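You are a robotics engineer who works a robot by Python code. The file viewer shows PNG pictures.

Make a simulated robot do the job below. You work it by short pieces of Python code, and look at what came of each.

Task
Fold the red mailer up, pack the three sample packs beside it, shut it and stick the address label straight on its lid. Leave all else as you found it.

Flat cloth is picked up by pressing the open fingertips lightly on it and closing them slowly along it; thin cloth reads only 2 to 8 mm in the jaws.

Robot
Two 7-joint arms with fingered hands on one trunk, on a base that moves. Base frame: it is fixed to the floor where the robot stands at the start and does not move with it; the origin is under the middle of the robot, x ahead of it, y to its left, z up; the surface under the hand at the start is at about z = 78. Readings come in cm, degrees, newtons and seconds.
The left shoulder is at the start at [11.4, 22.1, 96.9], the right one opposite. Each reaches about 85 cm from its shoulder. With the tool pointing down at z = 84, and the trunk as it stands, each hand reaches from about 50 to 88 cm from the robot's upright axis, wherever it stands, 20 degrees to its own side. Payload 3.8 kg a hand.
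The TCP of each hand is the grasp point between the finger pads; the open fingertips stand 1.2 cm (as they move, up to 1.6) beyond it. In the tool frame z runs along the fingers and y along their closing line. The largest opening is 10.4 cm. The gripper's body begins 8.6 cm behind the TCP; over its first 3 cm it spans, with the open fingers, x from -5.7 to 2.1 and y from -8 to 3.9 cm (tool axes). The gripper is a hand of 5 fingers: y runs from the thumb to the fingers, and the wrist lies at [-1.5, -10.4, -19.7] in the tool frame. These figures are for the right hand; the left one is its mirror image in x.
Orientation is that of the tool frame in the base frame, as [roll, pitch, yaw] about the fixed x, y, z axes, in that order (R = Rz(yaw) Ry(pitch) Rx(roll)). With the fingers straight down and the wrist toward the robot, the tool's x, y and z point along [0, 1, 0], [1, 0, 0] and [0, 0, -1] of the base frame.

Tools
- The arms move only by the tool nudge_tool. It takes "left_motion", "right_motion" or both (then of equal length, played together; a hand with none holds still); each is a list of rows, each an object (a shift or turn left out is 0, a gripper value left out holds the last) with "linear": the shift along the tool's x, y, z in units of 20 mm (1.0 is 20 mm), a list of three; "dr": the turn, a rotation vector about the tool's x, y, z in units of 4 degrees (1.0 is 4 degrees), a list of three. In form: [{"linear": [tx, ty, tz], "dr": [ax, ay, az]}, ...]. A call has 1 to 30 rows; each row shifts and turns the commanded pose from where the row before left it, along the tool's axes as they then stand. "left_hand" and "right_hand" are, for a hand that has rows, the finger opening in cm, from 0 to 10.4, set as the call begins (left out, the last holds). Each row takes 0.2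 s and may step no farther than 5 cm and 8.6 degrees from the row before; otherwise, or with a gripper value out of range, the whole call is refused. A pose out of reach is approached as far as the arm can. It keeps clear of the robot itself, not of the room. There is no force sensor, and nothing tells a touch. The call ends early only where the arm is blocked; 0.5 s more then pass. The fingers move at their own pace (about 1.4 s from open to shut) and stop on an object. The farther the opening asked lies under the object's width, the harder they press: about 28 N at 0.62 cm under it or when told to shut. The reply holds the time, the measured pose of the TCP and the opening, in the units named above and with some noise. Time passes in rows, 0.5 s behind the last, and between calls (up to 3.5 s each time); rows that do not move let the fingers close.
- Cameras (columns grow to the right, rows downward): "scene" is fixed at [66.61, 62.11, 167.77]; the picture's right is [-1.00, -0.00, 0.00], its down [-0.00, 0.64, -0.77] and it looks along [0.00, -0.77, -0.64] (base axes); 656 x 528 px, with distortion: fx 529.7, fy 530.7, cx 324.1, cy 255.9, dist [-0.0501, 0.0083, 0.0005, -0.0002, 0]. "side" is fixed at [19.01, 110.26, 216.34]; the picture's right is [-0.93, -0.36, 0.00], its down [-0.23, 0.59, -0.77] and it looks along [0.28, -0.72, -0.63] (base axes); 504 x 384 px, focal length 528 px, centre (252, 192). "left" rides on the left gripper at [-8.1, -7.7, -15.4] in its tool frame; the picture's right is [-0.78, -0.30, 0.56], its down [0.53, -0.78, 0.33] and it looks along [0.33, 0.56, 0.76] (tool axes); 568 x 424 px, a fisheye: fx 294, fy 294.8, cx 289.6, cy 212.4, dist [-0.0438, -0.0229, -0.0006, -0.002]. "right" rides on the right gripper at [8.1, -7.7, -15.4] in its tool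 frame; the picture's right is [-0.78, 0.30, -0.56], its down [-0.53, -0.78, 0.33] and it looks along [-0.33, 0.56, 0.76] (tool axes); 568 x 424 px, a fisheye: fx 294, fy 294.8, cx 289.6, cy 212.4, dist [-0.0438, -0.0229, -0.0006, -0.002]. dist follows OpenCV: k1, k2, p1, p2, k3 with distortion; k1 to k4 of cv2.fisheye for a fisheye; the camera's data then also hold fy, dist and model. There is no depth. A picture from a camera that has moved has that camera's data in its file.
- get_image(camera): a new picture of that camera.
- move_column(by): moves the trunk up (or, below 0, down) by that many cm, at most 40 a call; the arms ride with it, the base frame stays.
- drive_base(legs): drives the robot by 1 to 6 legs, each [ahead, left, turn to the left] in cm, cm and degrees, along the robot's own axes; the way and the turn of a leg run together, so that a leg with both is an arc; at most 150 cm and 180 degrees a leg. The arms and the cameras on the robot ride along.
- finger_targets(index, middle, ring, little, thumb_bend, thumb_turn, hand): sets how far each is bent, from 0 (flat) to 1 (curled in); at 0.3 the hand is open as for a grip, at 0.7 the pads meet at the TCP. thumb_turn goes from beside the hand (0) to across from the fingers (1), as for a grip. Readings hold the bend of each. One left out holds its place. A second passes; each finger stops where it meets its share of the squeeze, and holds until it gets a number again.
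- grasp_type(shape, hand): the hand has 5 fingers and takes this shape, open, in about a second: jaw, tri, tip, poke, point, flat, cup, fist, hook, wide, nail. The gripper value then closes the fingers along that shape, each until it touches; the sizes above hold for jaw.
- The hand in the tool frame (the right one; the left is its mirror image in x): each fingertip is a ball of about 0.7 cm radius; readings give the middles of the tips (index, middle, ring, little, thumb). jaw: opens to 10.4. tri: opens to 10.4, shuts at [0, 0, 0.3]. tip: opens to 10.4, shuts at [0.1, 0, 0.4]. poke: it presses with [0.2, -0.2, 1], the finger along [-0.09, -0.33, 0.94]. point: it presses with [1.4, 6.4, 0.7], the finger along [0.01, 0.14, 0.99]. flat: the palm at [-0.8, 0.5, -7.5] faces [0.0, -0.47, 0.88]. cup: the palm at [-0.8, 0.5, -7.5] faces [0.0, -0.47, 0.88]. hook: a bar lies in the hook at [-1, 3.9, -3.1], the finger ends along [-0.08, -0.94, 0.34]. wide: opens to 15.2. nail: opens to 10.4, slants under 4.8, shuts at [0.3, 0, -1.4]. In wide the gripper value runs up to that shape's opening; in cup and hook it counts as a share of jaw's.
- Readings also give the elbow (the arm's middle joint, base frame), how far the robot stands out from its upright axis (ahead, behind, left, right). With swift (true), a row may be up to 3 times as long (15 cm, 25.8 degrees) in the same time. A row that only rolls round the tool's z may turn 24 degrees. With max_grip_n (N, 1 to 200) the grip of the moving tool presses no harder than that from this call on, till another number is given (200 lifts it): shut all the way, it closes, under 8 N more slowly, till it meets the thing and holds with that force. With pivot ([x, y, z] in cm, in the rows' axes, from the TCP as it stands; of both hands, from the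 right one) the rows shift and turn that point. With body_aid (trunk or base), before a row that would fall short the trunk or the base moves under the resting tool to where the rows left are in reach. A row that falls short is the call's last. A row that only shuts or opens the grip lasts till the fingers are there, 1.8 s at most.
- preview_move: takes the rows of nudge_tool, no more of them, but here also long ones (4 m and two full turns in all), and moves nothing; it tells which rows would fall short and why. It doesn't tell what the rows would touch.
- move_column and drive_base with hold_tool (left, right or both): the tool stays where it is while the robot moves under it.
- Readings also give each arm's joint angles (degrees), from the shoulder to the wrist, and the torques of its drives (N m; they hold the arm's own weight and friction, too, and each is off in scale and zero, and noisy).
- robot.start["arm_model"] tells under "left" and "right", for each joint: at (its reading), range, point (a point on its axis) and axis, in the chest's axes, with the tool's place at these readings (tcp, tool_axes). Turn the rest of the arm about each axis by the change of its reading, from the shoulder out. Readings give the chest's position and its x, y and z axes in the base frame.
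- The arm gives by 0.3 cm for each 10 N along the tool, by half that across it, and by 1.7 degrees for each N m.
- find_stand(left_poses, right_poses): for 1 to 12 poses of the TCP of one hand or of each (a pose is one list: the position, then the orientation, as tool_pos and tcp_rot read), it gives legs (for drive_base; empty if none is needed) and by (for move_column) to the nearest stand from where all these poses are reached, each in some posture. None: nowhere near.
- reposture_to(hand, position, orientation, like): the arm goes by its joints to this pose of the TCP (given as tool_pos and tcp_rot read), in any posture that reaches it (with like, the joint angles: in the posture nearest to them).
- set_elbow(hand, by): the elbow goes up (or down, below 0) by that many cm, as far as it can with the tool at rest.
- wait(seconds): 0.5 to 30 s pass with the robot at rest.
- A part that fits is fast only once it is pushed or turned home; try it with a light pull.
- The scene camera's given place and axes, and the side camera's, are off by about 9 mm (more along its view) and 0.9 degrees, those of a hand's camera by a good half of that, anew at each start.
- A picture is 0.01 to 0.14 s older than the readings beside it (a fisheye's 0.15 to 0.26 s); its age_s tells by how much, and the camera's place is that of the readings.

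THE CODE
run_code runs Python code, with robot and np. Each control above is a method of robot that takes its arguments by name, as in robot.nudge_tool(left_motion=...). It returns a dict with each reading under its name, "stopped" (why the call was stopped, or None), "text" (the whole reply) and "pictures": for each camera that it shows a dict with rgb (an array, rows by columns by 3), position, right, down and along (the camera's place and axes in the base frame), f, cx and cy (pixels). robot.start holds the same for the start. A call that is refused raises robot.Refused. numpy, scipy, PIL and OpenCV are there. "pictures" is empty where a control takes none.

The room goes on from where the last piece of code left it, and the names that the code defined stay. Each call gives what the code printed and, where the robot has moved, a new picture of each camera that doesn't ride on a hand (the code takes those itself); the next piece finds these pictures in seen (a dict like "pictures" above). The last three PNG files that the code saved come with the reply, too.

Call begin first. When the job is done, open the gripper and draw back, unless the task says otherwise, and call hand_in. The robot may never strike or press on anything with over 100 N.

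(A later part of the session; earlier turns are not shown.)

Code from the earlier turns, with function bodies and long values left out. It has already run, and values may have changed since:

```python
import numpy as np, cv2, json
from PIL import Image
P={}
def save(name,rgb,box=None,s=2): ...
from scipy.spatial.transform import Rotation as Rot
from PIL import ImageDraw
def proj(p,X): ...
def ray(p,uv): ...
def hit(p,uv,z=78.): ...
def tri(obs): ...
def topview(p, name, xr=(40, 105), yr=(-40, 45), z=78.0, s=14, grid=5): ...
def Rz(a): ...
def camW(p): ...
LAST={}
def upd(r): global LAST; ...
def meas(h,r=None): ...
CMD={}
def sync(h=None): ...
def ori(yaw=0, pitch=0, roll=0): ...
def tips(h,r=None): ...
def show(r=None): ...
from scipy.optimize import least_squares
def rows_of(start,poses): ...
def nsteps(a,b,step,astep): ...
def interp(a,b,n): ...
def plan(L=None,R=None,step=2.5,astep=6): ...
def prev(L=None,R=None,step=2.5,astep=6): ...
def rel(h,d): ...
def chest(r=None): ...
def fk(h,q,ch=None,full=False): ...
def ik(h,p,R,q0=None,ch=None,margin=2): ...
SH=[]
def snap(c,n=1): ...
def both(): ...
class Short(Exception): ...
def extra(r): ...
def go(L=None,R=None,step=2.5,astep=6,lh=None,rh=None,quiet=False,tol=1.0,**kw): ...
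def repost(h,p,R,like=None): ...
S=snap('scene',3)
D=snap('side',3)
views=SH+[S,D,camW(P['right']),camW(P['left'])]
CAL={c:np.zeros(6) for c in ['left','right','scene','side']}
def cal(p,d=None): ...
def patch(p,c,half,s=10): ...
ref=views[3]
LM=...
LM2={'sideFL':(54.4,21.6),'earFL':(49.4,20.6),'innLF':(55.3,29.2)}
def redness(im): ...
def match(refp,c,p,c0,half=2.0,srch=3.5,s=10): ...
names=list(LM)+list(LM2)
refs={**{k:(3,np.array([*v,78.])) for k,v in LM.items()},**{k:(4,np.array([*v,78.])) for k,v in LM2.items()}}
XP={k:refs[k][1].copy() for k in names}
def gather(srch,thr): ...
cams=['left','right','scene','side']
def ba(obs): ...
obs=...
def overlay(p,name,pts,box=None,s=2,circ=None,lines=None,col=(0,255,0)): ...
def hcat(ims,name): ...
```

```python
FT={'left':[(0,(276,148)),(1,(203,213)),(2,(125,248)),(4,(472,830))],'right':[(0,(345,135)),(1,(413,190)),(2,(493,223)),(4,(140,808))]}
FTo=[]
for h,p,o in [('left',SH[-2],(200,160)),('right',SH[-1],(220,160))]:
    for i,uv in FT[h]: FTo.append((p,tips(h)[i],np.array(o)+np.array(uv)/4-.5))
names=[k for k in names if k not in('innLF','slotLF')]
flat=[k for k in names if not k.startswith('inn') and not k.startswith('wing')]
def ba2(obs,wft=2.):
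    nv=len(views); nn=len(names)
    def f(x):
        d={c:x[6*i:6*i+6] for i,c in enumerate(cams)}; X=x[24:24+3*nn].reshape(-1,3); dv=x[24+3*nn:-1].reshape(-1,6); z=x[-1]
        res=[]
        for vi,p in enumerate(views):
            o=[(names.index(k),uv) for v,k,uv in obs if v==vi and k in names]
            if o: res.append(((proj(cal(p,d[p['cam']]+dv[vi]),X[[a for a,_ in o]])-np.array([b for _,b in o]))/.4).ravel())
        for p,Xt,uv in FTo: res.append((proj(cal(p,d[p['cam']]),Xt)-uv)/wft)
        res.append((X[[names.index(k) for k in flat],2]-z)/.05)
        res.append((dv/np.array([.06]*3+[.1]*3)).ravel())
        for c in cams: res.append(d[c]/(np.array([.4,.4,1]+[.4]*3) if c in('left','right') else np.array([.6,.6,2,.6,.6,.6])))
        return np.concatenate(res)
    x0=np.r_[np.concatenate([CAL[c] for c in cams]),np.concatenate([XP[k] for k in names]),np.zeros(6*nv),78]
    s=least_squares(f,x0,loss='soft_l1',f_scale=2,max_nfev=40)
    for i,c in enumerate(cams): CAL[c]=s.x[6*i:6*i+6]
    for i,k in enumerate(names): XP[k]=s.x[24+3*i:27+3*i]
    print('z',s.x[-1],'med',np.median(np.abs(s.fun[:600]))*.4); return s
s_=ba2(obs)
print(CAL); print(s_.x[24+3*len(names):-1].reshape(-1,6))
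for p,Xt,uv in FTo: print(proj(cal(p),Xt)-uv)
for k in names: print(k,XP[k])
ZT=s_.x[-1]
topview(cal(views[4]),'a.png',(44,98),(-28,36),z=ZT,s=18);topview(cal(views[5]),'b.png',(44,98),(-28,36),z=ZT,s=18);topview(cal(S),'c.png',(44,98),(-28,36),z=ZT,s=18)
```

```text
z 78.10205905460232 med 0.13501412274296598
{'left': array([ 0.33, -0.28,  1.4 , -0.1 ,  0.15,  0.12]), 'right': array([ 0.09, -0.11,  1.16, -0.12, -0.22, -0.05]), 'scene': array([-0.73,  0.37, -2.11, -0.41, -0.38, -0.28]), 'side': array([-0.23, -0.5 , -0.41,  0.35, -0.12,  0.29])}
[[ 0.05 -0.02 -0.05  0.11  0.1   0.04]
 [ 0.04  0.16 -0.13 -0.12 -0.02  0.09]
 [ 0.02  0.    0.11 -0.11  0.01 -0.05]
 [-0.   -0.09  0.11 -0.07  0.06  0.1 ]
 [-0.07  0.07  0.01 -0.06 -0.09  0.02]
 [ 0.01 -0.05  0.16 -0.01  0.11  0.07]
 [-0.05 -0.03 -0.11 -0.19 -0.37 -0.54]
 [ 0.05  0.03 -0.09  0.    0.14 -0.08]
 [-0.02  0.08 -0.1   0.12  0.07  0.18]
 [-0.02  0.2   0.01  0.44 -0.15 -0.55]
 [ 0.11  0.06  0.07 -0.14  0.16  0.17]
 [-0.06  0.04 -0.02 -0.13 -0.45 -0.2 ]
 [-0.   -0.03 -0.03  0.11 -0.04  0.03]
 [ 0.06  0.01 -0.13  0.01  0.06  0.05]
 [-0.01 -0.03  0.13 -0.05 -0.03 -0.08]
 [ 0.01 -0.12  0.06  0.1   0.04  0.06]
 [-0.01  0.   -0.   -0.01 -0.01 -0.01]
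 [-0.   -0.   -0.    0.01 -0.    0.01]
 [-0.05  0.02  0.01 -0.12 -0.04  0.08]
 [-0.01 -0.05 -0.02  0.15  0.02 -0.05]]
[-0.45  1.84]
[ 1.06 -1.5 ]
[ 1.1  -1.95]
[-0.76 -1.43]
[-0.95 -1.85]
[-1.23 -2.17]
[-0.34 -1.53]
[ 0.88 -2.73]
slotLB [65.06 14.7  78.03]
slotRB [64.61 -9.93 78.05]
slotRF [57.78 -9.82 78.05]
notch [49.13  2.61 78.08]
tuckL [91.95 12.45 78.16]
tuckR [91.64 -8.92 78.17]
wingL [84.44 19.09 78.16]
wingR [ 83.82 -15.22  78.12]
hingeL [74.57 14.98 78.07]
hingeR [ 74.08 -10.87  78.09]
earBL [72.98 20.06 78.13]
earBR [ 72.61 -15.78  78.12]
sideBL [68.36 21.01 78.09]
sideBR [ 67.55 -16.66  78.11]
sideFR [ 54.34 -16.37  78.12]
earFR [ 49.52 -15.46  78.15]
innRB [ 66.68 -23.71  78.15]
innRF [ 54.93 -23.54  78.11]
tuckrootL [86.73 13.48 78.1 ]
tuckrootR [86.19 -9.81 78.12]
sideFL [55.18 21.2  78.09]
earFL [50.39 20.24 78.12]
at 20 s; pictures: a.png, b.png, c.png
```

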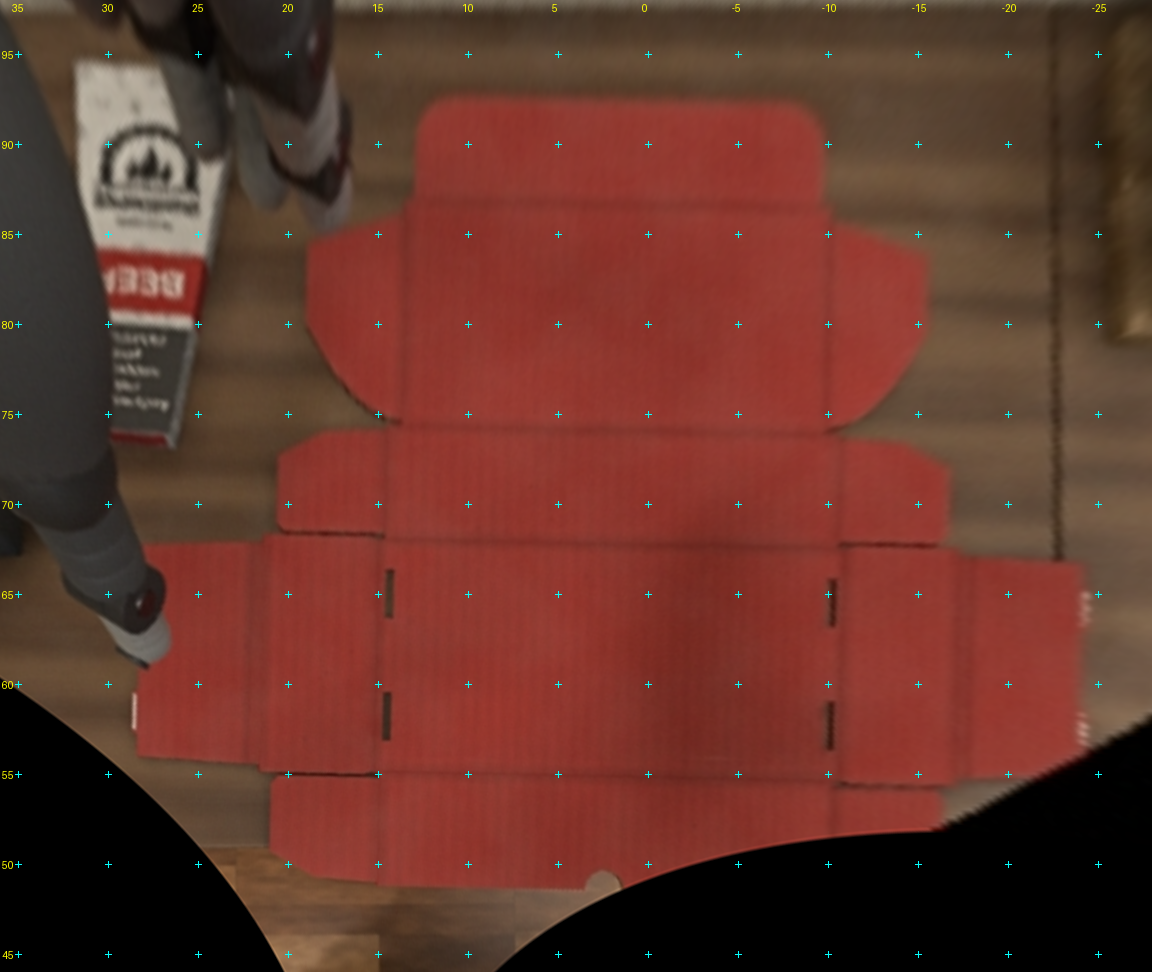

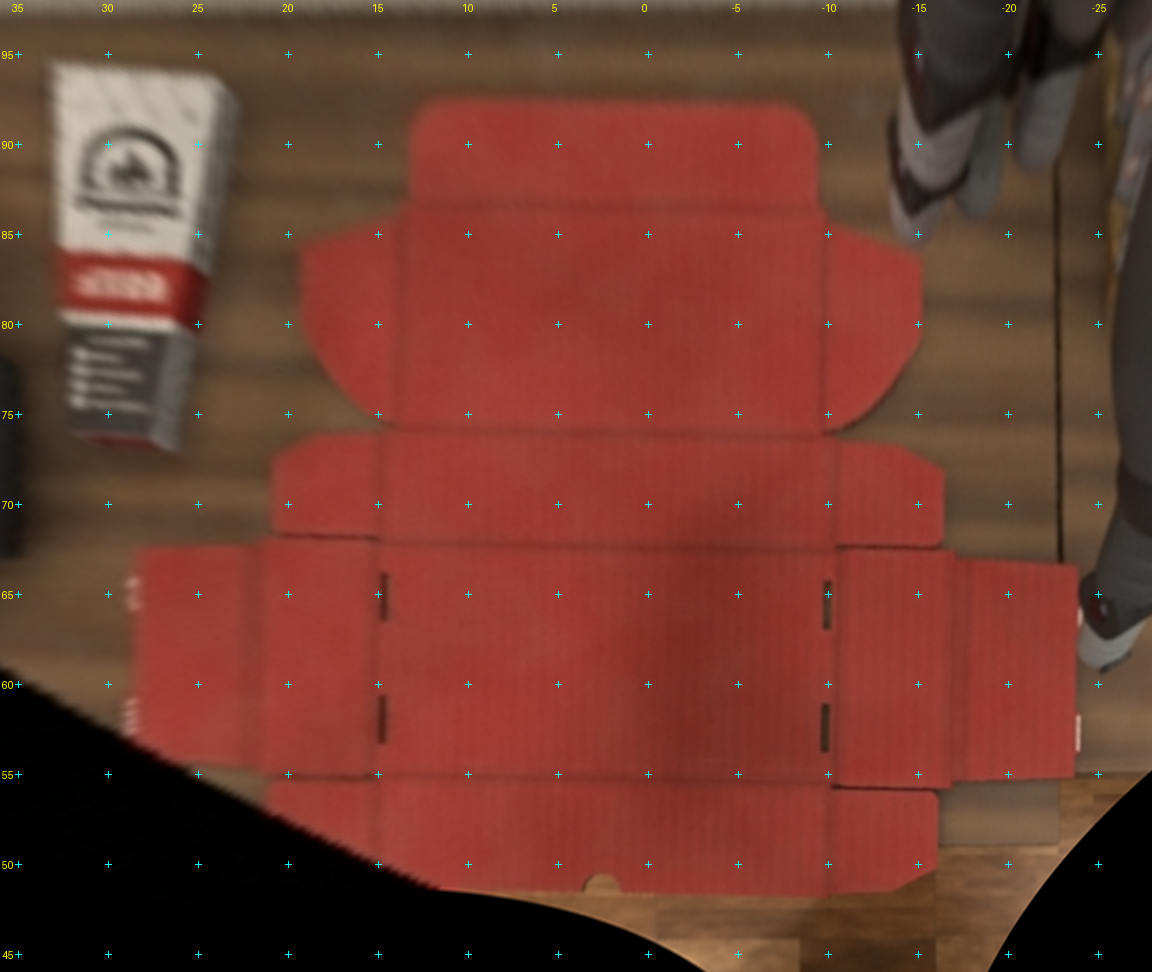

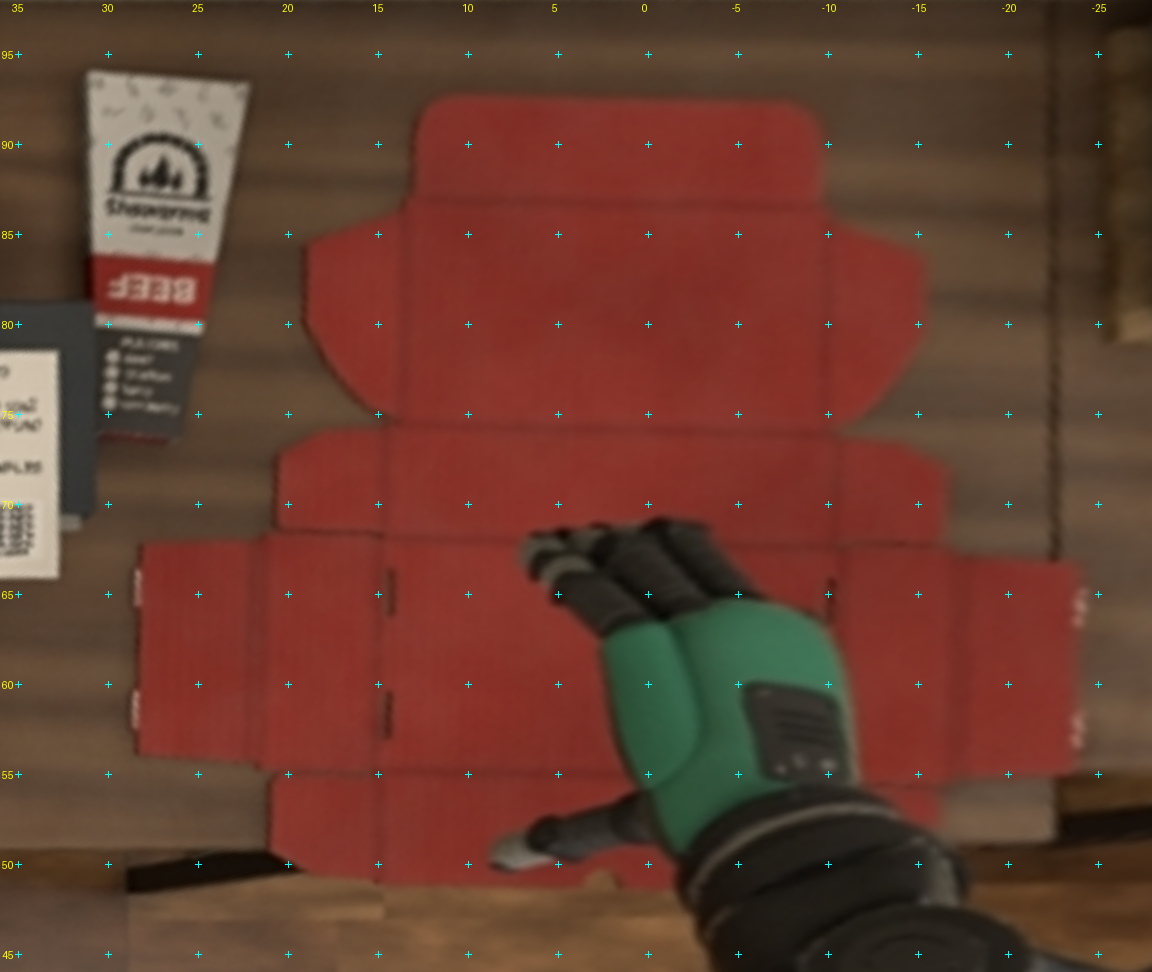

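```python
def snap(c,n=1):
    rs=[robot.get_image(camera=c) for _ in range(n)]
    r=rs[-1]; p=camW(r['pictures'][c])
    if n>1: p['rgb']=np.mean([x['pictures'][c]['rgb'].astype(float) for x in rs],0).round().astype(np.uint8)
    p['cam']=c
    return cal(p)
def shape(h,s): upd(robot.grasp_type(shape=s,hand=h))
def fing(h,**k): upd(robot.finger_targets(hand=h,**k))
def crop(p,box,s):
    im=Image.fromarray(p['rgb']).crop(box); return im.resize((int(im.width*s),int(im.height*s)),Image.BICUBIC)
def grid(ims,name,n):
    w=max(i.width for i in ims); h=max(i.height for i in ims); o=Image.new('RGB',(w*n,h*int(np.ceil(len(ims)/n))))
    for k,i in enumerate(ims): o.paste(i,((k%n)*w,(k//n)*h))
    o.save(name)
go(L=([62,26,108],ori(0,20,40)))
A=[];B=[]
for s in ['jaw','poke','point','flat','nail','hook']:
    shape('left',s); 
    if s=='nail': go(L=CMD['left'],lh=3,quiet=True); upd(robot.wait(seconds=1))
    print(s,LAST['left_bend'],LAST['left_fingertips'])
    A.append(crop(snap('scene'),(220,190,420,360),2.5)); B.append(crop(snap('left'),(100,100,400,400),1.6))
grid(A,'a.png',3); grid(B,'b.png',3)
```

```text
left [ 62.06  26.01 108.08]  err [0.06 0.01 0.08] ang 0.3 gap 10.37 q [133.2, 50.1, -75.2, 107.1, 48.1, -97.9, 21.2]
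right [ 49.99 -25.97 106.04]  err [-0.01  0.03  0.04] ang 0.2 gap 10.36 q [131.5, 73.5, -61.3, 117.1, 90.5, -91.3, 35.2]
jaw [0.3, 0.3, 0.3, 0.3, 0.3, 0.97] [[-0.61, 5.81, 0.23], [1.12, 5.9, 0.37], [2.73, 6.04, -0.05], [4.4, 5.76, -1.93], [0.02, -5.88, 0.23]]
poke [0.7, 0.9, 0.93, 0.92, 1.0, 0.94] [[-0.18, 0.37, 0.49], [0.96, -0.26, -4.17], [2.43, -0.65, -5.23], [3.78, -0.81, -5.59], [-1.11, 0.25, -3.91]]
point [0.26, 0.98, 0.98, 0.96, 1.0, 0.58] [[-1.36, 6.58, -0.14], [0.96, -0.69, -5.54], [2.43, -1.03, -5.87], [3.78, -1.07, -6.06], [-1.83, 3.28, -2.59]]
flat [0.04, 0.06, 0.09, 0.16, 0.34, 0.24] [[-1.19, 9.33, -2.09], [1.12, 9.85, -1.19], [3.22, 8.85, -1.54], [5.5, 6.61, -2.74], [-4.23, 5.48, -4.67]]
nail [0.7, 0.93, 0.95, 0.96, 0.5, 1.0] [[-0.21, 2.25, -1.42], [0.9, -0.38, -4.66], [2.46, -0.73, -5.64], [3.63, -0.87, -6.19], [-0.17, -2.27, -1.5]]
hook [0.59, 0.51, 0.54, 0.61, 0.75, 0.16] [[-0.83, 3.36, -1.58], [1.06, 3.81, -0.97], [2.82, 3.41, -1.41], [4.7, 2.57, -2.81], [-4.91, 4.89, -4.25]]
at 32 s; pictures: scene, side, a.png, b.png
```

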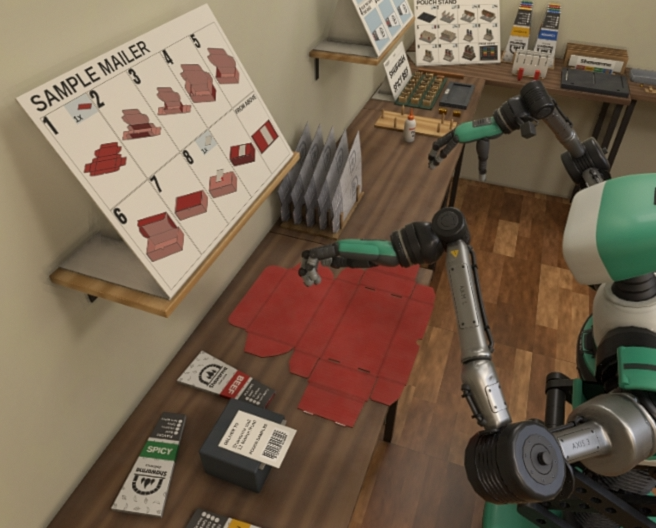

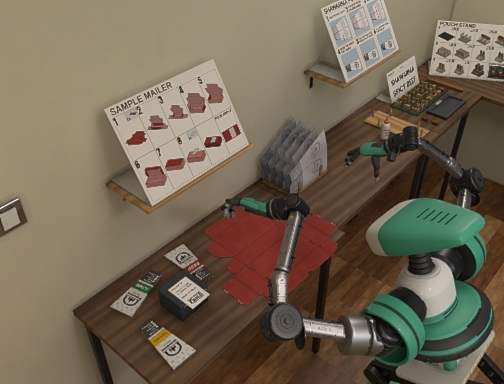

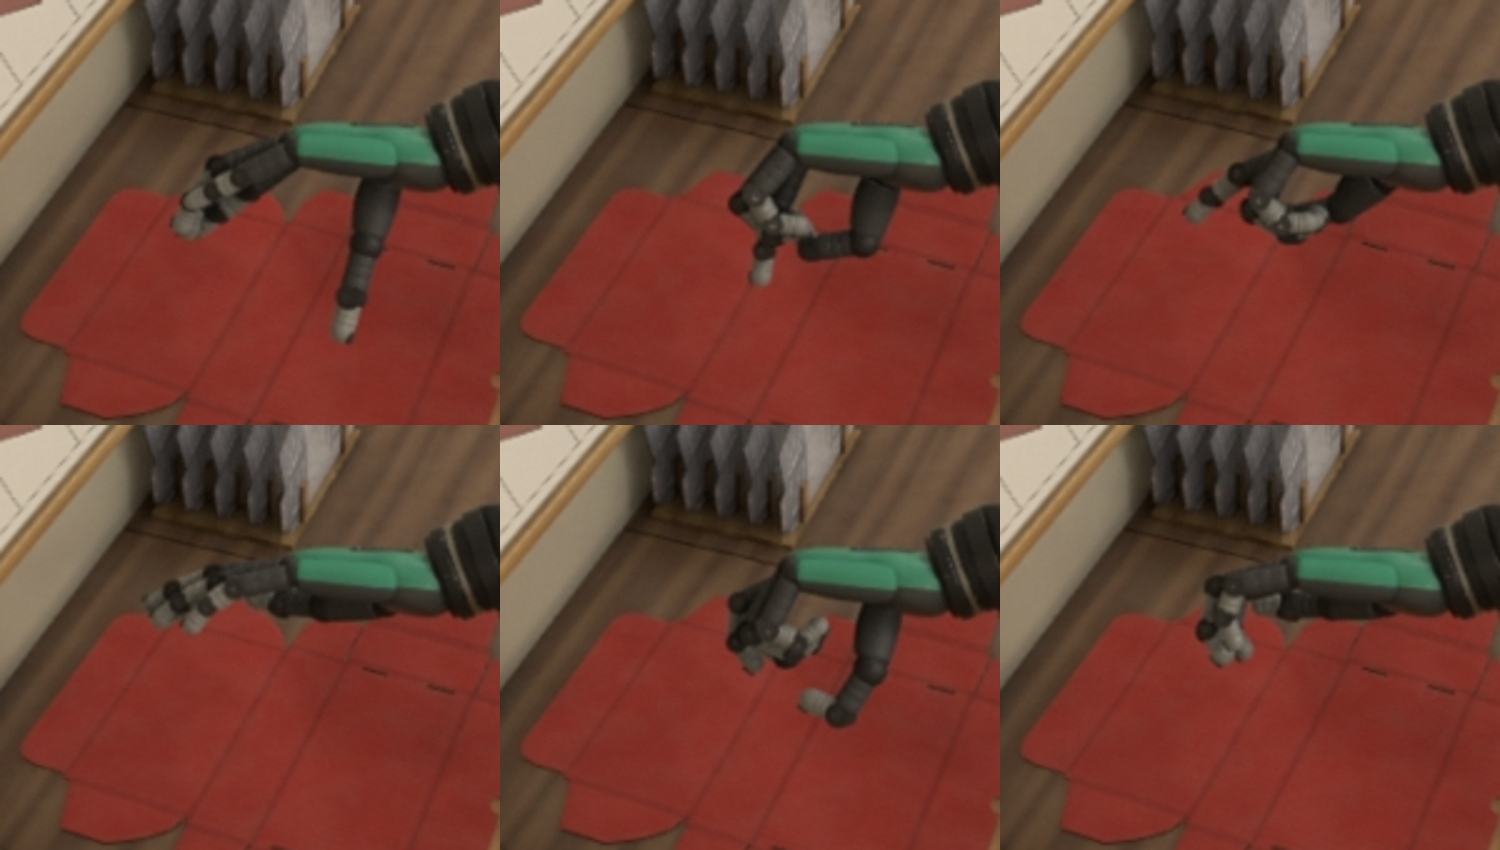

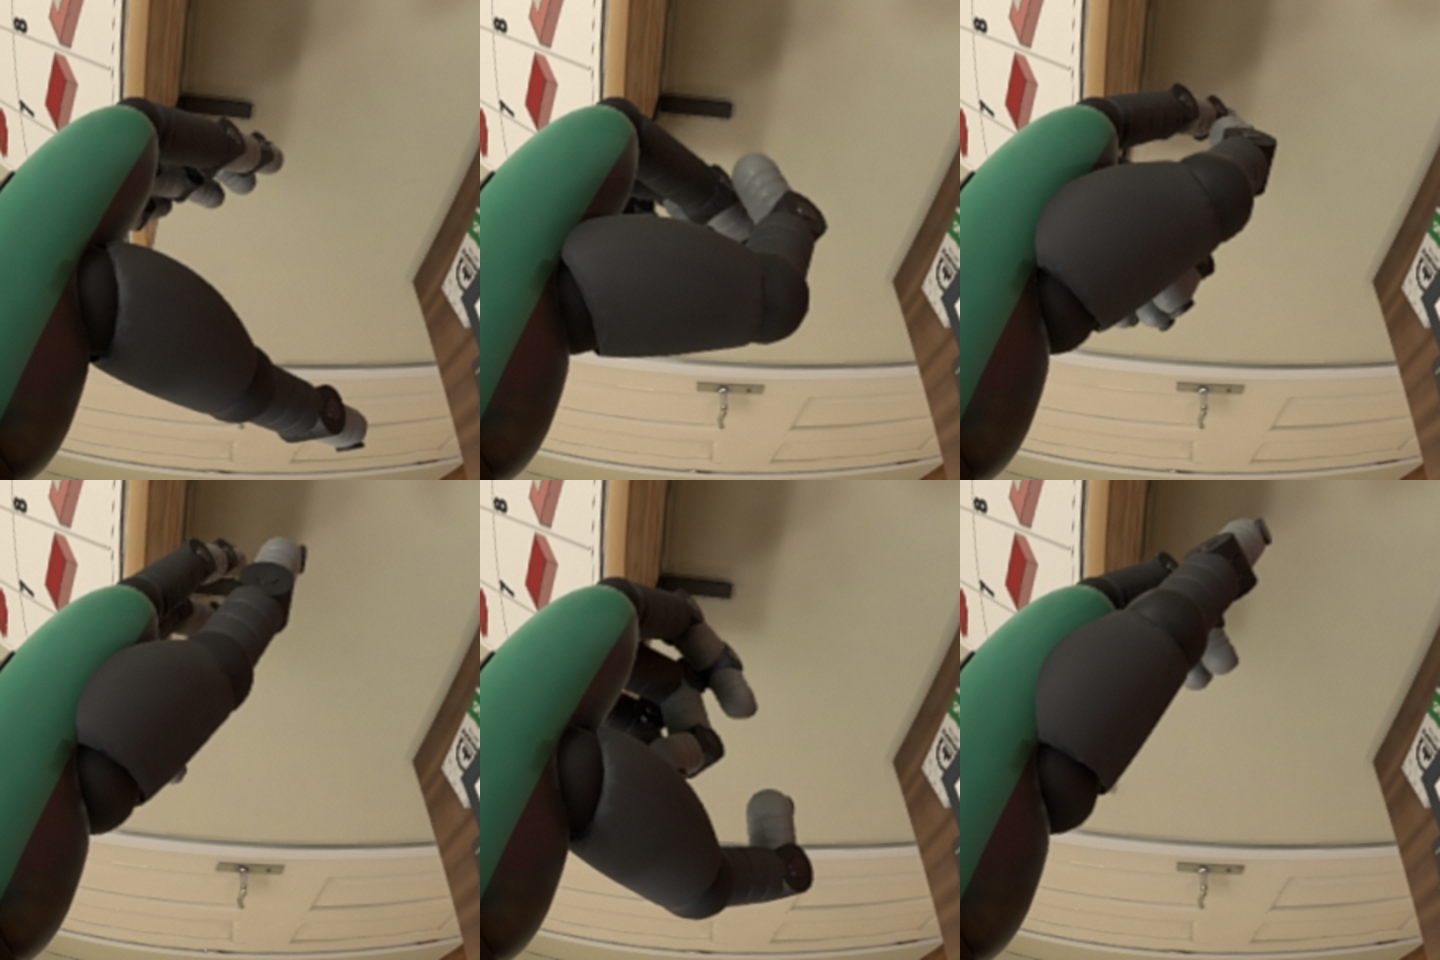

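```python
shape('left','jaw')
A=[]
FM={}
for b in [0,.15,.3,.45,.6,.7,.85,1]:
    fing('left',index=b,middle=b,ring=b,little=b,thumb_bend=0,thumb_turn=1)
    FM[b]=np.array(LAST['left_fingertips']); print(b,LAST['left_bend'],LAST['left_fingertips'])
    if b in (0,.45,.7,1): A.append(crop(snap('scene'),(220,190,420,360),2.5))
fing('left',index=0,middle=0,ring=0,little=0)
TM={}
for t in [1,.6,.3,0]:
    for b in [0,.3,.5,.7,1]:
        fing('left',thumb_bend=b,thumb_turn=t); TM[(t,b)]=np.array(LAST['left_fingertips'][4]); print('turn',t,'bend',b,LAST['left_bend'][4:],LAST['left_fingertips'][4])
fing('left',index=0,middle=1,ring=1,little=1,thumb_bend=1,thumb_turn=.6);A.append(crop(snap('scene'),(220,190,420,360),2.5));print(LAST['left_bend'],LAST['left_fingertips'])
fing('left',index=.7,middle=.7,ring=.7,little=.7,thumb_bend=0,thumb_turn=0);A.append(crop(snap('scene'),(220,190,420,360),2.5));print(LAST['left_bend'],LAST['left_fingertips'])
grid(A,'a.png',3)
```

```text
0 [0.09, 0.05, 0.0, 0.01, 0.01, 0.94] [[-1.14, 8.51, -1.23], [1.07, 9.92, -1.34], [3.35, 9.66, -2.42], [5.24, 7.59, -3.67], [-0.3, -7.74, -0.68]]
0.15 [0.14, 0.15, 0.15, 0.15, 0.08, 0.94] [[-0.81, 8.01, -0.76], [1.11, 8.48, -0.38], [2.99, 7.98, -0.91], [4.79, 6.84, -2.69], [-0.28, -7.48, -0.51]]
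0.3 [0.3, 0.3, 0.3, 0.3, 0.07, 0.94] [[-0.59, 5.78, 0.23], [1.09, 5.94, 0.4], [2.79, 5.94, -0.06], [4.26, 5.68, -1.85], [-0.34, -7.6, -0.59]]
0.45 [0.43, 0.45, 0.45, 0.45, 0.0, 0.95] [[-0.58, 4.27, 0.38], [1.03, 3.99, 0.48], [2.83, 4.07, -0.08], [4.3, 4.23, -1.19], [-0.22, -7.79, -0.72]]
0.6 [0.6, 0.6, 0.6, 0.57, 0.0, 0.95] [[-0.66, 2.01, 0.38], [1.08, 2.04, 0.43], [2.78, 2.07, -0.07], [4.44, 2.6, -1.28], [-0.22, -7.79, -0.72]]
0.7 [0.69, 0.69, 0.7, 0.7, 0.0, 0.95] [[-0.59, 0.8, 0.42], [0.98, 0.75, 0.4], [2.74, 0.61, 0.03], [4.15, 1.0, -1.23], [-0.22, -7.79, -0.72]]
0.85 [0.76, 0.81, 0.81, 0.79, 0.0, 0.95] [[-0.49, -0.63, -0.53], [1.02, -1.22, -1.62], [2.48, -1.52, -2.12], [3.51, -0.82, -2.56], [-0.22, -7.79, -0.72]]
1 [0.84, 0.93, 0.93, 0.9, 0.0, 0.95] [[-0.39, -1.7, -2.29], [0.99, -1.83, -4.38], [2.28, -2.14, -4.96], [3.31, -2.06, -4.7], [-0.22, -7.79, -0.72]]
turn 1 bend 0 [0.0, 0.95] [-0.22, -7.79, -0.72]
turn 1 bend 0.3 [0.31, 1.0] [0.0, -5.97, 0.07]
turn 1 bend 0.5 [0.32, 1.0] [0.21, -4.82, 0.43]
turn 1 bend 0.7 [0.32, 1.0] [0.19, -1.5, 0.42]
turn 1 bend 1 [0.34, 0.89] [-0.45, 1.53, -0.28]
turn 0.6 bend 0 [0.15, 0.58] [-6.0, -7.18, -2.14]
turn 0.6 bend 0.3 [0.3, 0.59] [-5.9, -5.78, -1.32]
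turn 0.6 bend 0.5 [0.32, 0.67] [-5.74, -4.64, -0.87]
turn 0.6 bend 0.7 [0.78, 0.52] [-5.09, -1.27, -0.53]
turn 0.6 bend 1 [1.0, 0.26] [-3.38, 3.54, -3.74]
turn 0.3 bend 0 [0.14, 0.27] [-9.23, -5.8, -4.76]
turn 0.3 bend 0.3 [0.29, 0.29] [-9.23, -4.67, -4.18]
turn 0.3 bend 0.5 [0.45, 0.28] [-8.65, -2.25, -3.47]
turn 0.3 bend 0.7 [0.74, 0.28] [-7.71, -0.07, -2.96]
turn 0.3 bend 1 [0.99, 0.27] [-3.6, 3.8, -4.31]
turn 0 bend 0 [0.12, 0.0] [-10.82, -4.03, -8.64]
turn 0 bend 0.3 [0.29, 0.01] [-10.77, -2.77, -7.96]
turn 0 bend 0.5 [0.4, 0.1] [-10.06, -0.44, -7.29]
turn 0 bend 0.7 [0.33, 0.1] [-9.44, 1.48, -6.61]
turn 0 bend 1 [1.0, 0.25] [-5.14, 4.24, -5.01]
[0.0, 0.36, 0.41, 0.45, 1.0, 0.25] [[-1.17, 9.53, -2.53], [1.02, 4.92, 0.92], [3.22, 4.26, 0.38], [5.21, 4.3, -1.22], [-3.61, 4.0, -4.49]]
[0.34, 0.7, 0.7, 0.69, 0.23, 0.04] [[-0.99, 5.37, 0.31], [1.14, 0.84, 0.24], [2.64, 0.78, 0.04], [4.13, 1.14, -1.25], [-10.78, -3.99, -8.17]]
at 70 s; pictures: scene, side, a.png
```

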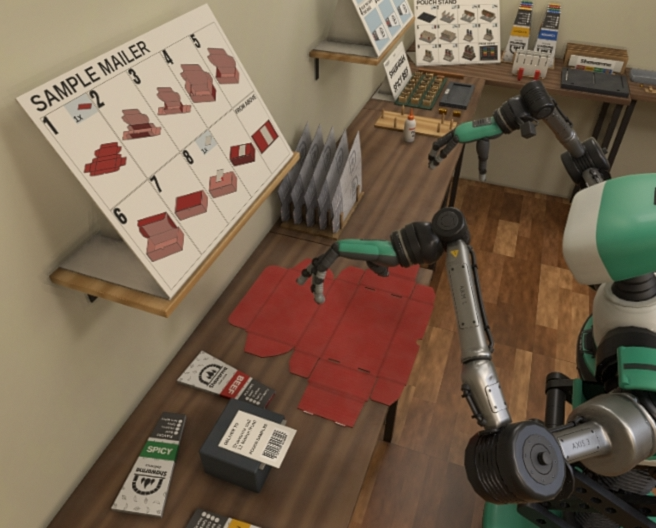

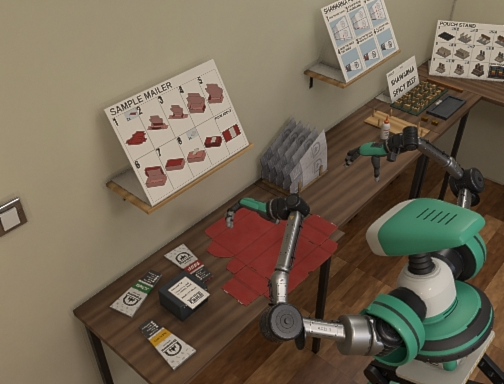

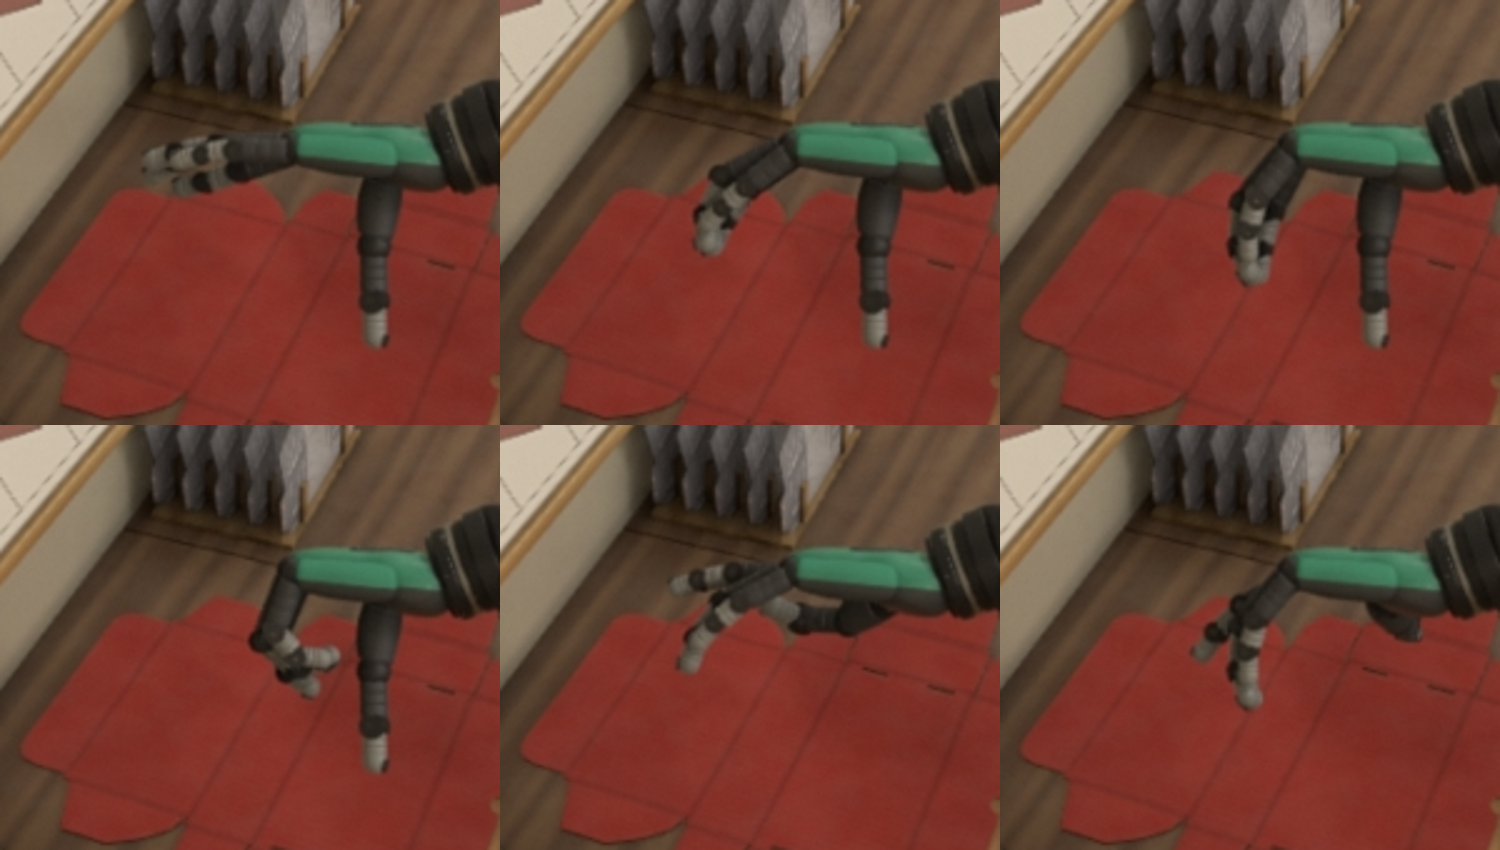

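```python
S=snap('scene'); p,R=meas('left')
def intool(uv,x=1.0):
    w=R.T@ray(S,np.array([220,190])+np.array(uv)/2.5-.5); o=R.T@(S['position']-p); return o+w*(x-o[0])/w[0]
for n,uv,x in [('MCP',(297,148),1),('jaw PIP',(225,172),1),('jaw DIP',(195,198),1),('jaw tip',(186,222),1),('thumb base',(378,185),-.5),('thumb MCP',(367,243),0),('thumb IP',(350,297),0),('thumb tip',(345,328),0),('back',(380,123),1),('wrist',(440,140),1.5),('wrist top',(470,85),1.5),('wrist bot',(470,190),1.5),
   ('.7 PIP',(245,195),1),('.7 DIP',(252,232),1),('.7tip',(252,272),1),('1 PIP',(265,215),1),('1 DIP',(290,235),1),
   ('point PIP',(240,172),-1),('point DIP',(208,193),-1),('point tip',(194,212),-1),('point fist',(250,208),2),('point fist2',(292,233),2),
   ('nail thMCP',(375,245),0),('nail thIP',(340,290),0),('nail thtip',(310,277),0),('nail tip',(252,240),0)]:
    print(n,intool(uv,x))
print(LAST['left_fingertips'])
```

```text
MCP [ 1.    3.02 -8.03]
jaw PIP [ 1.    6.21 -4.12]
jaw DIP [ 1.    6.99 -1.58]
jaw tip [1.   6.64 0.07]
thumb base [-0.5  -2.43 -8.82]
thumb MCP [ 0.   -3.96 -5.39]
thumb IP [ 0.   -4.94 -1.9 ]
thumb tip [ 0.   -5.76 -0.07]
back [  1.    -0.64 -12.27]
wrist [  1.5   -4.49 -13.44]
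wrist top [  1.5   -4.19 -17.28]
wrist bot [  1.5   -7.74 -11.88]
.7 PIP [ 1.    4.26 -3.62]
.7 DIP [ 1.    2.54 -1.89]
.7tip [1.   1.12 0.25]
1 PIP [ 1.    2.42 -3.29]
1 DIP [ 1.    0.33 -3.14]
point PIP [-1.    5.89 -4.4 ]
point DIP [-1.    6.99 -2.01]
point tip [-1.    7.1  -0.41]
point fist [ 2.    3.27 -3.26]
point fist2 [ 2.    0.09 -3.48]
nail thMCP [ 0.   -4.46 -5.57]
nail thIP [ 0.   -4.15 -1.9 ]
nail thtip [ 0.   -2.06 -1.48]
nail tip [ 0.    2.49 -1.29]
[[-0.99, 5.37, 0.31], [1.14, 0.84, 0.24], [2.64, 0.78, 0.04], [4.13, 1.14, -1.25], [-10.78, -3.99, -8.17]]
at 70 s; pictures: none, as the robot has not moved
```

```python
def T_(R=np.eye(3),t=(0,0,0)):
    M=np.eye(4); M[:3,:3]=R; M[:3,3]=t; return M
def rot(ax,a): return Rot.from_euler(ax,a,degrees=True).as_matrix()
BX=dict(x=61.3,y=2.35,yaw=-1.1,z=78.03,pitch=0,roll=0,F=0,B=0,lid=0,tuck=0,wL=0,wR=0,eFL=0,eFR=0,eBL=0,eBR=0,oL=0,oR=0,sL=0,sR=0,iL=0,iR=0)
def panels(b=None,**k):
    b={**(b or BX),**k}; G=T_(rot('z',b['yaw'])@rot('y',b['pitch'])@rot('x',b['roll']),(b['x'],b['y'],b['z'])); out={}
    def child(M,o,dirdeg,ang): return M@T_(rot('z',dirdeg),(o[0],o[1],0))@T_(rot('y',-ang))
    def poly(n,M,pts):
        pts=np.array(pts,float); pts=np.r_[pts,pts[:1]]
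        out[n]=(np.c_[pts,np.zeros(len(pts)),np.ones(len(pts))]@M.T)[:,:3]; out['M'+n]=M
    poly('floor',G,[(-6.5,-12.6),(6.5,-12.6),(6.5,12.6),(-6.5,12.6)])
    F=child(G,(-6.5,0),180,b['F']); poly('F',F,[(0,-12.5),(6.2,-12.5),(6.2,12.5),(0,12.5)])
    B=child(G,(6.5,0),0,b['B']); poly('B',B,[(0,-12.5),(6.35,-12.5),(6.35,12.5),(0,12.5)])
    Ld=child(B,(6.35,0),0,b['lid']); poly('lid',Ld,[(0,-11.8),(12.5,-11.8),(12.5,11.8),(0,11.8)])
    Tk=child(Ld,(12.5,0),0,b['tuck']); poly('tuck',Tk,[(0,-11.3),(4.5,-11.3),(5.4,-10.9),(5.9,-9.8),(5.9,9.8),(5.4,10.9),(4.5,11.3),(0,11.3)])
    for n,s in [('L',1),('R',-1)]:
        M=child(Ld,(0,11.8*s),90*s,b['w'+n]); poly('w'+n,M,[(u,-s*v) for u,v in [(0,.2),(1.5,.6),(3.3,2.1),(4.7,4),(5.5,6),(5.5,9.9),(0,11.9)]])
        M=child(B,(0,12.5*s),90*s,b['eB'+n]); poly('eB'+n,M,[(u,-s*v) for u,v in [(0,.3),(6,.3),(6,4.5),(3.6,5.9),(0,5.9)]])
        M=child(F,(0,-12.5*s),-90*s,b['eF'+n]); poly('eF'+n,M,[(u,s*v) for u,v in [(0,.3),(6,.3),(6,4.5),(3.6,5.9),(0,5.9)]])
        O=child(G,(0,12.6*s),90*s,b['o'+n]); poly('o'+n,O,[(0,-6.55),(6.4,-6.55),(6.4,6.55),(0,6.55)])
        Sp=child(O,(6.4,0),0,b['s'+n]); poly('s'+n,Sp,[(0,-6.3),(.85,-6.3),(.85,6.3),(0,6.3)])
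        I=child(Sp,(.85,0),0,b['i'+n]); poly('i'+n,I,[(0,-6.2),(6.2,-5.9),(6.2,5.9),(0,6.2)])
    return out
def wires(b=None,only=None,**k): return [v for n,v in panels(b,**k).items() if n[0]!='M' and (only is None or n in only)]
overlay(cal(views[4]),'a.png',[],lines=wires(),s=2.5);overlay(cal(views[5]),'b.png',[],lines=wires(),s=2.5)
def at(tip_w,R,tip_t): return (np.asarray(tip_w,float)-R@np.asarray(tip_t,float),R)
def ikt(h,pose,q0=None):
    q,e=ik(h,*pose,q0=q0); print(h,np.round(pose[0],1),'err %.2f'%e,np.round(q)); return q
for yaw in [-60,-75,-90]: ikt('left',([64,6,79],ori(yaw)))
PT=np.array([1.36,6.58,-.14])
for yaw in [20,45]:
  for pit in [30,45,60]:
    ikt('right',at([49.8,-6,76],ori(yaw,pit),PT))
```

```text
left [64  6 79] err 0.00 [ 96.  36. -66.  87.  85. -67. -14.]
left [64  6 79] err 0.00 [ 94.  31. -61.  79.  91. -75. -34.]
left [64  6 79] err 0.00 [ 93.  25. -56.  69.  94. -84. -52.]
right [45.  -9.2 72.6] err 4.40 [ 122.   59. -142.  142.  -27.  -59.  116.]
right [46.  -8.8 71.2] err 0.74 [  91.   65. -123.  142.  -50.  -69.  110.]
right [47.3 -8.4 70.2] err 0.00 [  89.   57. -129.  132.  -67.  -80.  121.]
right [ 46.8 -10.9  72.6] err 0.01 [ 77.  85. -84. 141.   7. -15.  63.]
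right [ 47.5 -10.2  71.2] err 0.01 [  80.   81. -101.  134.  100.   23.  -40.]
right [48.5 -9.2 70.2] err 0.00 [ 64.  73. -92. 123.  75.  40. -23.]
at 70 s; pictures: a.png, b.png
```

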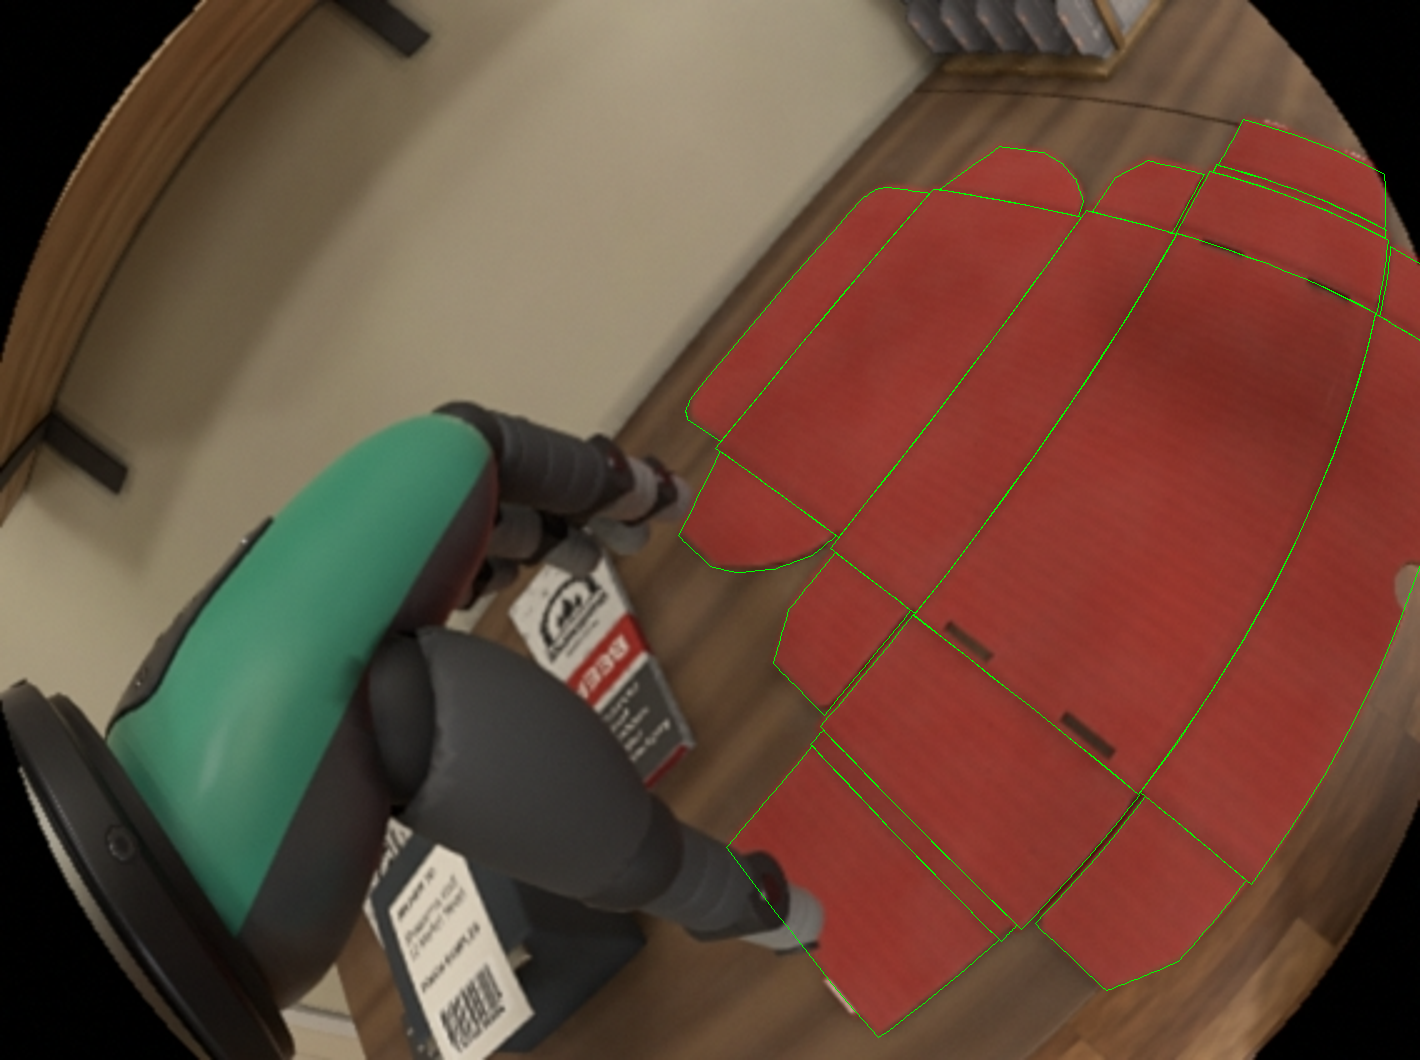

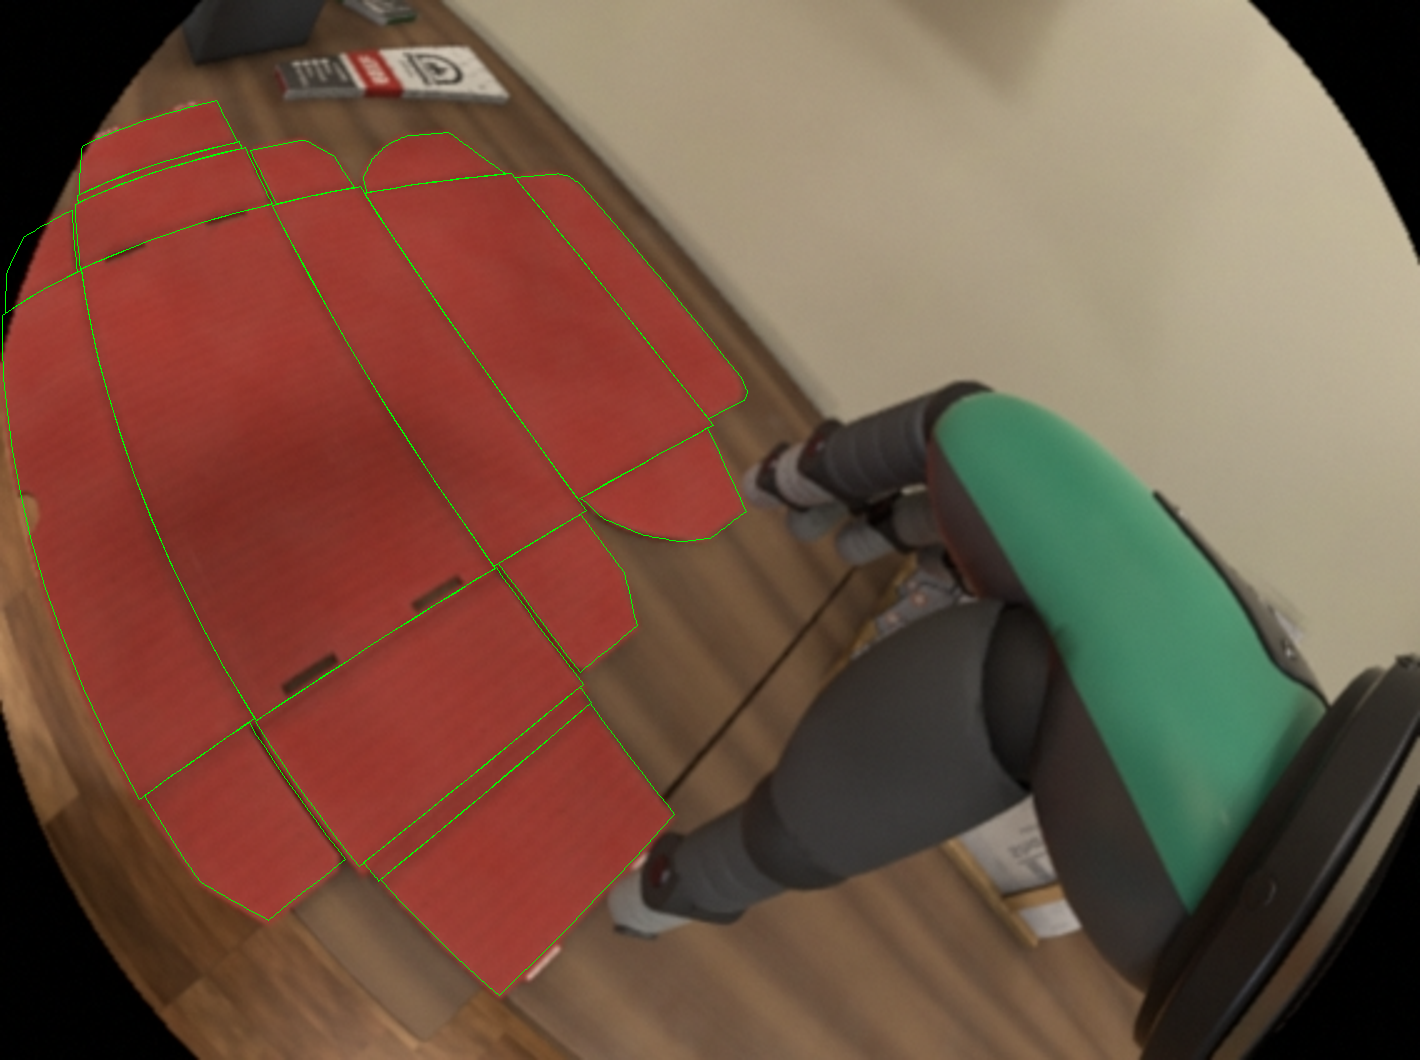

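```python
shape('left','jaw')
go(L=[([62,14,95],ori(-40)),([64,7,84],ori(-80))],lh=10.4)
def wrench(h,t0,r=None):
    r=r or LAST
    p,R,pts,axs=fk(h,r[h+'_joint angles'],full=True)
    J=np.cross(axs,(p-pts)/100); dt=np.array(r[h+'_joint torques'])-t0
    return -np.linalg.lstsq(J,dt,rcond=None)[0]
def descend(h,d,n,step=1):
    t0=np.array(LAST[h+'_joint torques']); f0=np.array(LAST[h+'_fingertips'])
    for i in range(n):
        go(**{h[0].upper():rel(h,d)},quiet=True,step=step)
        p,R=meas(h)
        print(np.round(CMD[h][0],2),'err',p-CMD[h][0],'rot',np.degrees(Rot.from_matrix(R@CMD[h][1].T).as_rotvec()),'F',np.round(wrench(h,t0),1),'tipz',tips(h)[:,2],'dtip',np.abs(np.array(LAST[h+'_fingertips'])-f0).max(1))
go(L=([64,7,80.2],None),step=1)
descend('left',(0,0,-.2),7)
```

```text
left [64.18  7.04 84.  ]  err [0.18 0.04 0.  ] ang 0.4 gap 10.39 q [104.0, 32.0, -65.6, 74.7, 101.3, -78.6, -39.0]
right [ 50.   -25.96 106.05]  err [-0.    0.04  0.05] ang 0.2 gap 10.36 q [132.2, 73.1, -60.9, 116.7, 90.8, -91.9, 35.2]
left [64.1   6.91 80.22]  err [ 0.1  -0.09  0.02] ang 0.4 gap 10.39 q [100.6, 32.9, -67.6, 75.7, 100.5, -74.7, -40.6]
right [ 50.02 -25.98 106.02]  err [0.02 0.02 0.02] ang 0.2 gap 10.36 q [131.9, 73.2, -61.0, 116.9, 90.7, -91.6, 35.2]
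[64.  7. 80.] err [0.21 0.03 0.06] rot [-0.  -0.   0.4] F [-0.1  0.6  0.8] tipz [79.74 79.67 80.1  81.86 79.85] dtip [0. 0. 0. 0. 0.]
[64.   7.  79.8] err [0.23 0.06 0.1 ] rot [-0.  -0.   0.4] F [-1.5  1.8  1.6] tipz [79.58 79.51 79.94 81.7  79.69] dtip [0. 0. 0. 0. 0.]
[64.   7.  79.6] err [ 0.29 -0.09  0.16] rot [-0.  -0.   0.4] F [0.2 0.3 0.6] tipz [79.44 79.37 79.8  81.56 79.55] dtip [0. 0. 0. 0. 0.]
[64.   7.  79.4] err [ 0.2  -0.08  0.09] rot [-0.  -0.   0.4] F [0.2 0.6 0.8] tipz [79.17 79.1  79.53 81.29 79.28] dtip [0. 0. 0. 0. 0.]
[64.   7.  79.2] err [ 0.32 -0.01  0.24] rot [-0.08 -0.12  0.4 ] F [-0.6  1.3  3.1] tipz [79.13 79.06 79.5  81.26 79.22] dtip [0. 0. 0. 0. 0.]
[64.  7. 79.] err [ 0.27 -0.04  0.41] rot [-0.28 -0.15  0.5 ] F [0.2 1.2 5.7] tipz [79.12 79.05 79.49 81.25 79.17] dtip [0. 0. 0. 0. 0.]
[64.   7.  78.8] err [ 0.17 -0.02  0.53] rot [-0.85 -0.36  0.7 ] F [-0.6  2.6  8.7] tipz [79.1  79.04 79.47 81.23 79.03] dtip [0. 0. 0. 0. 0.]
at 79 s; pictures: scene, side
```

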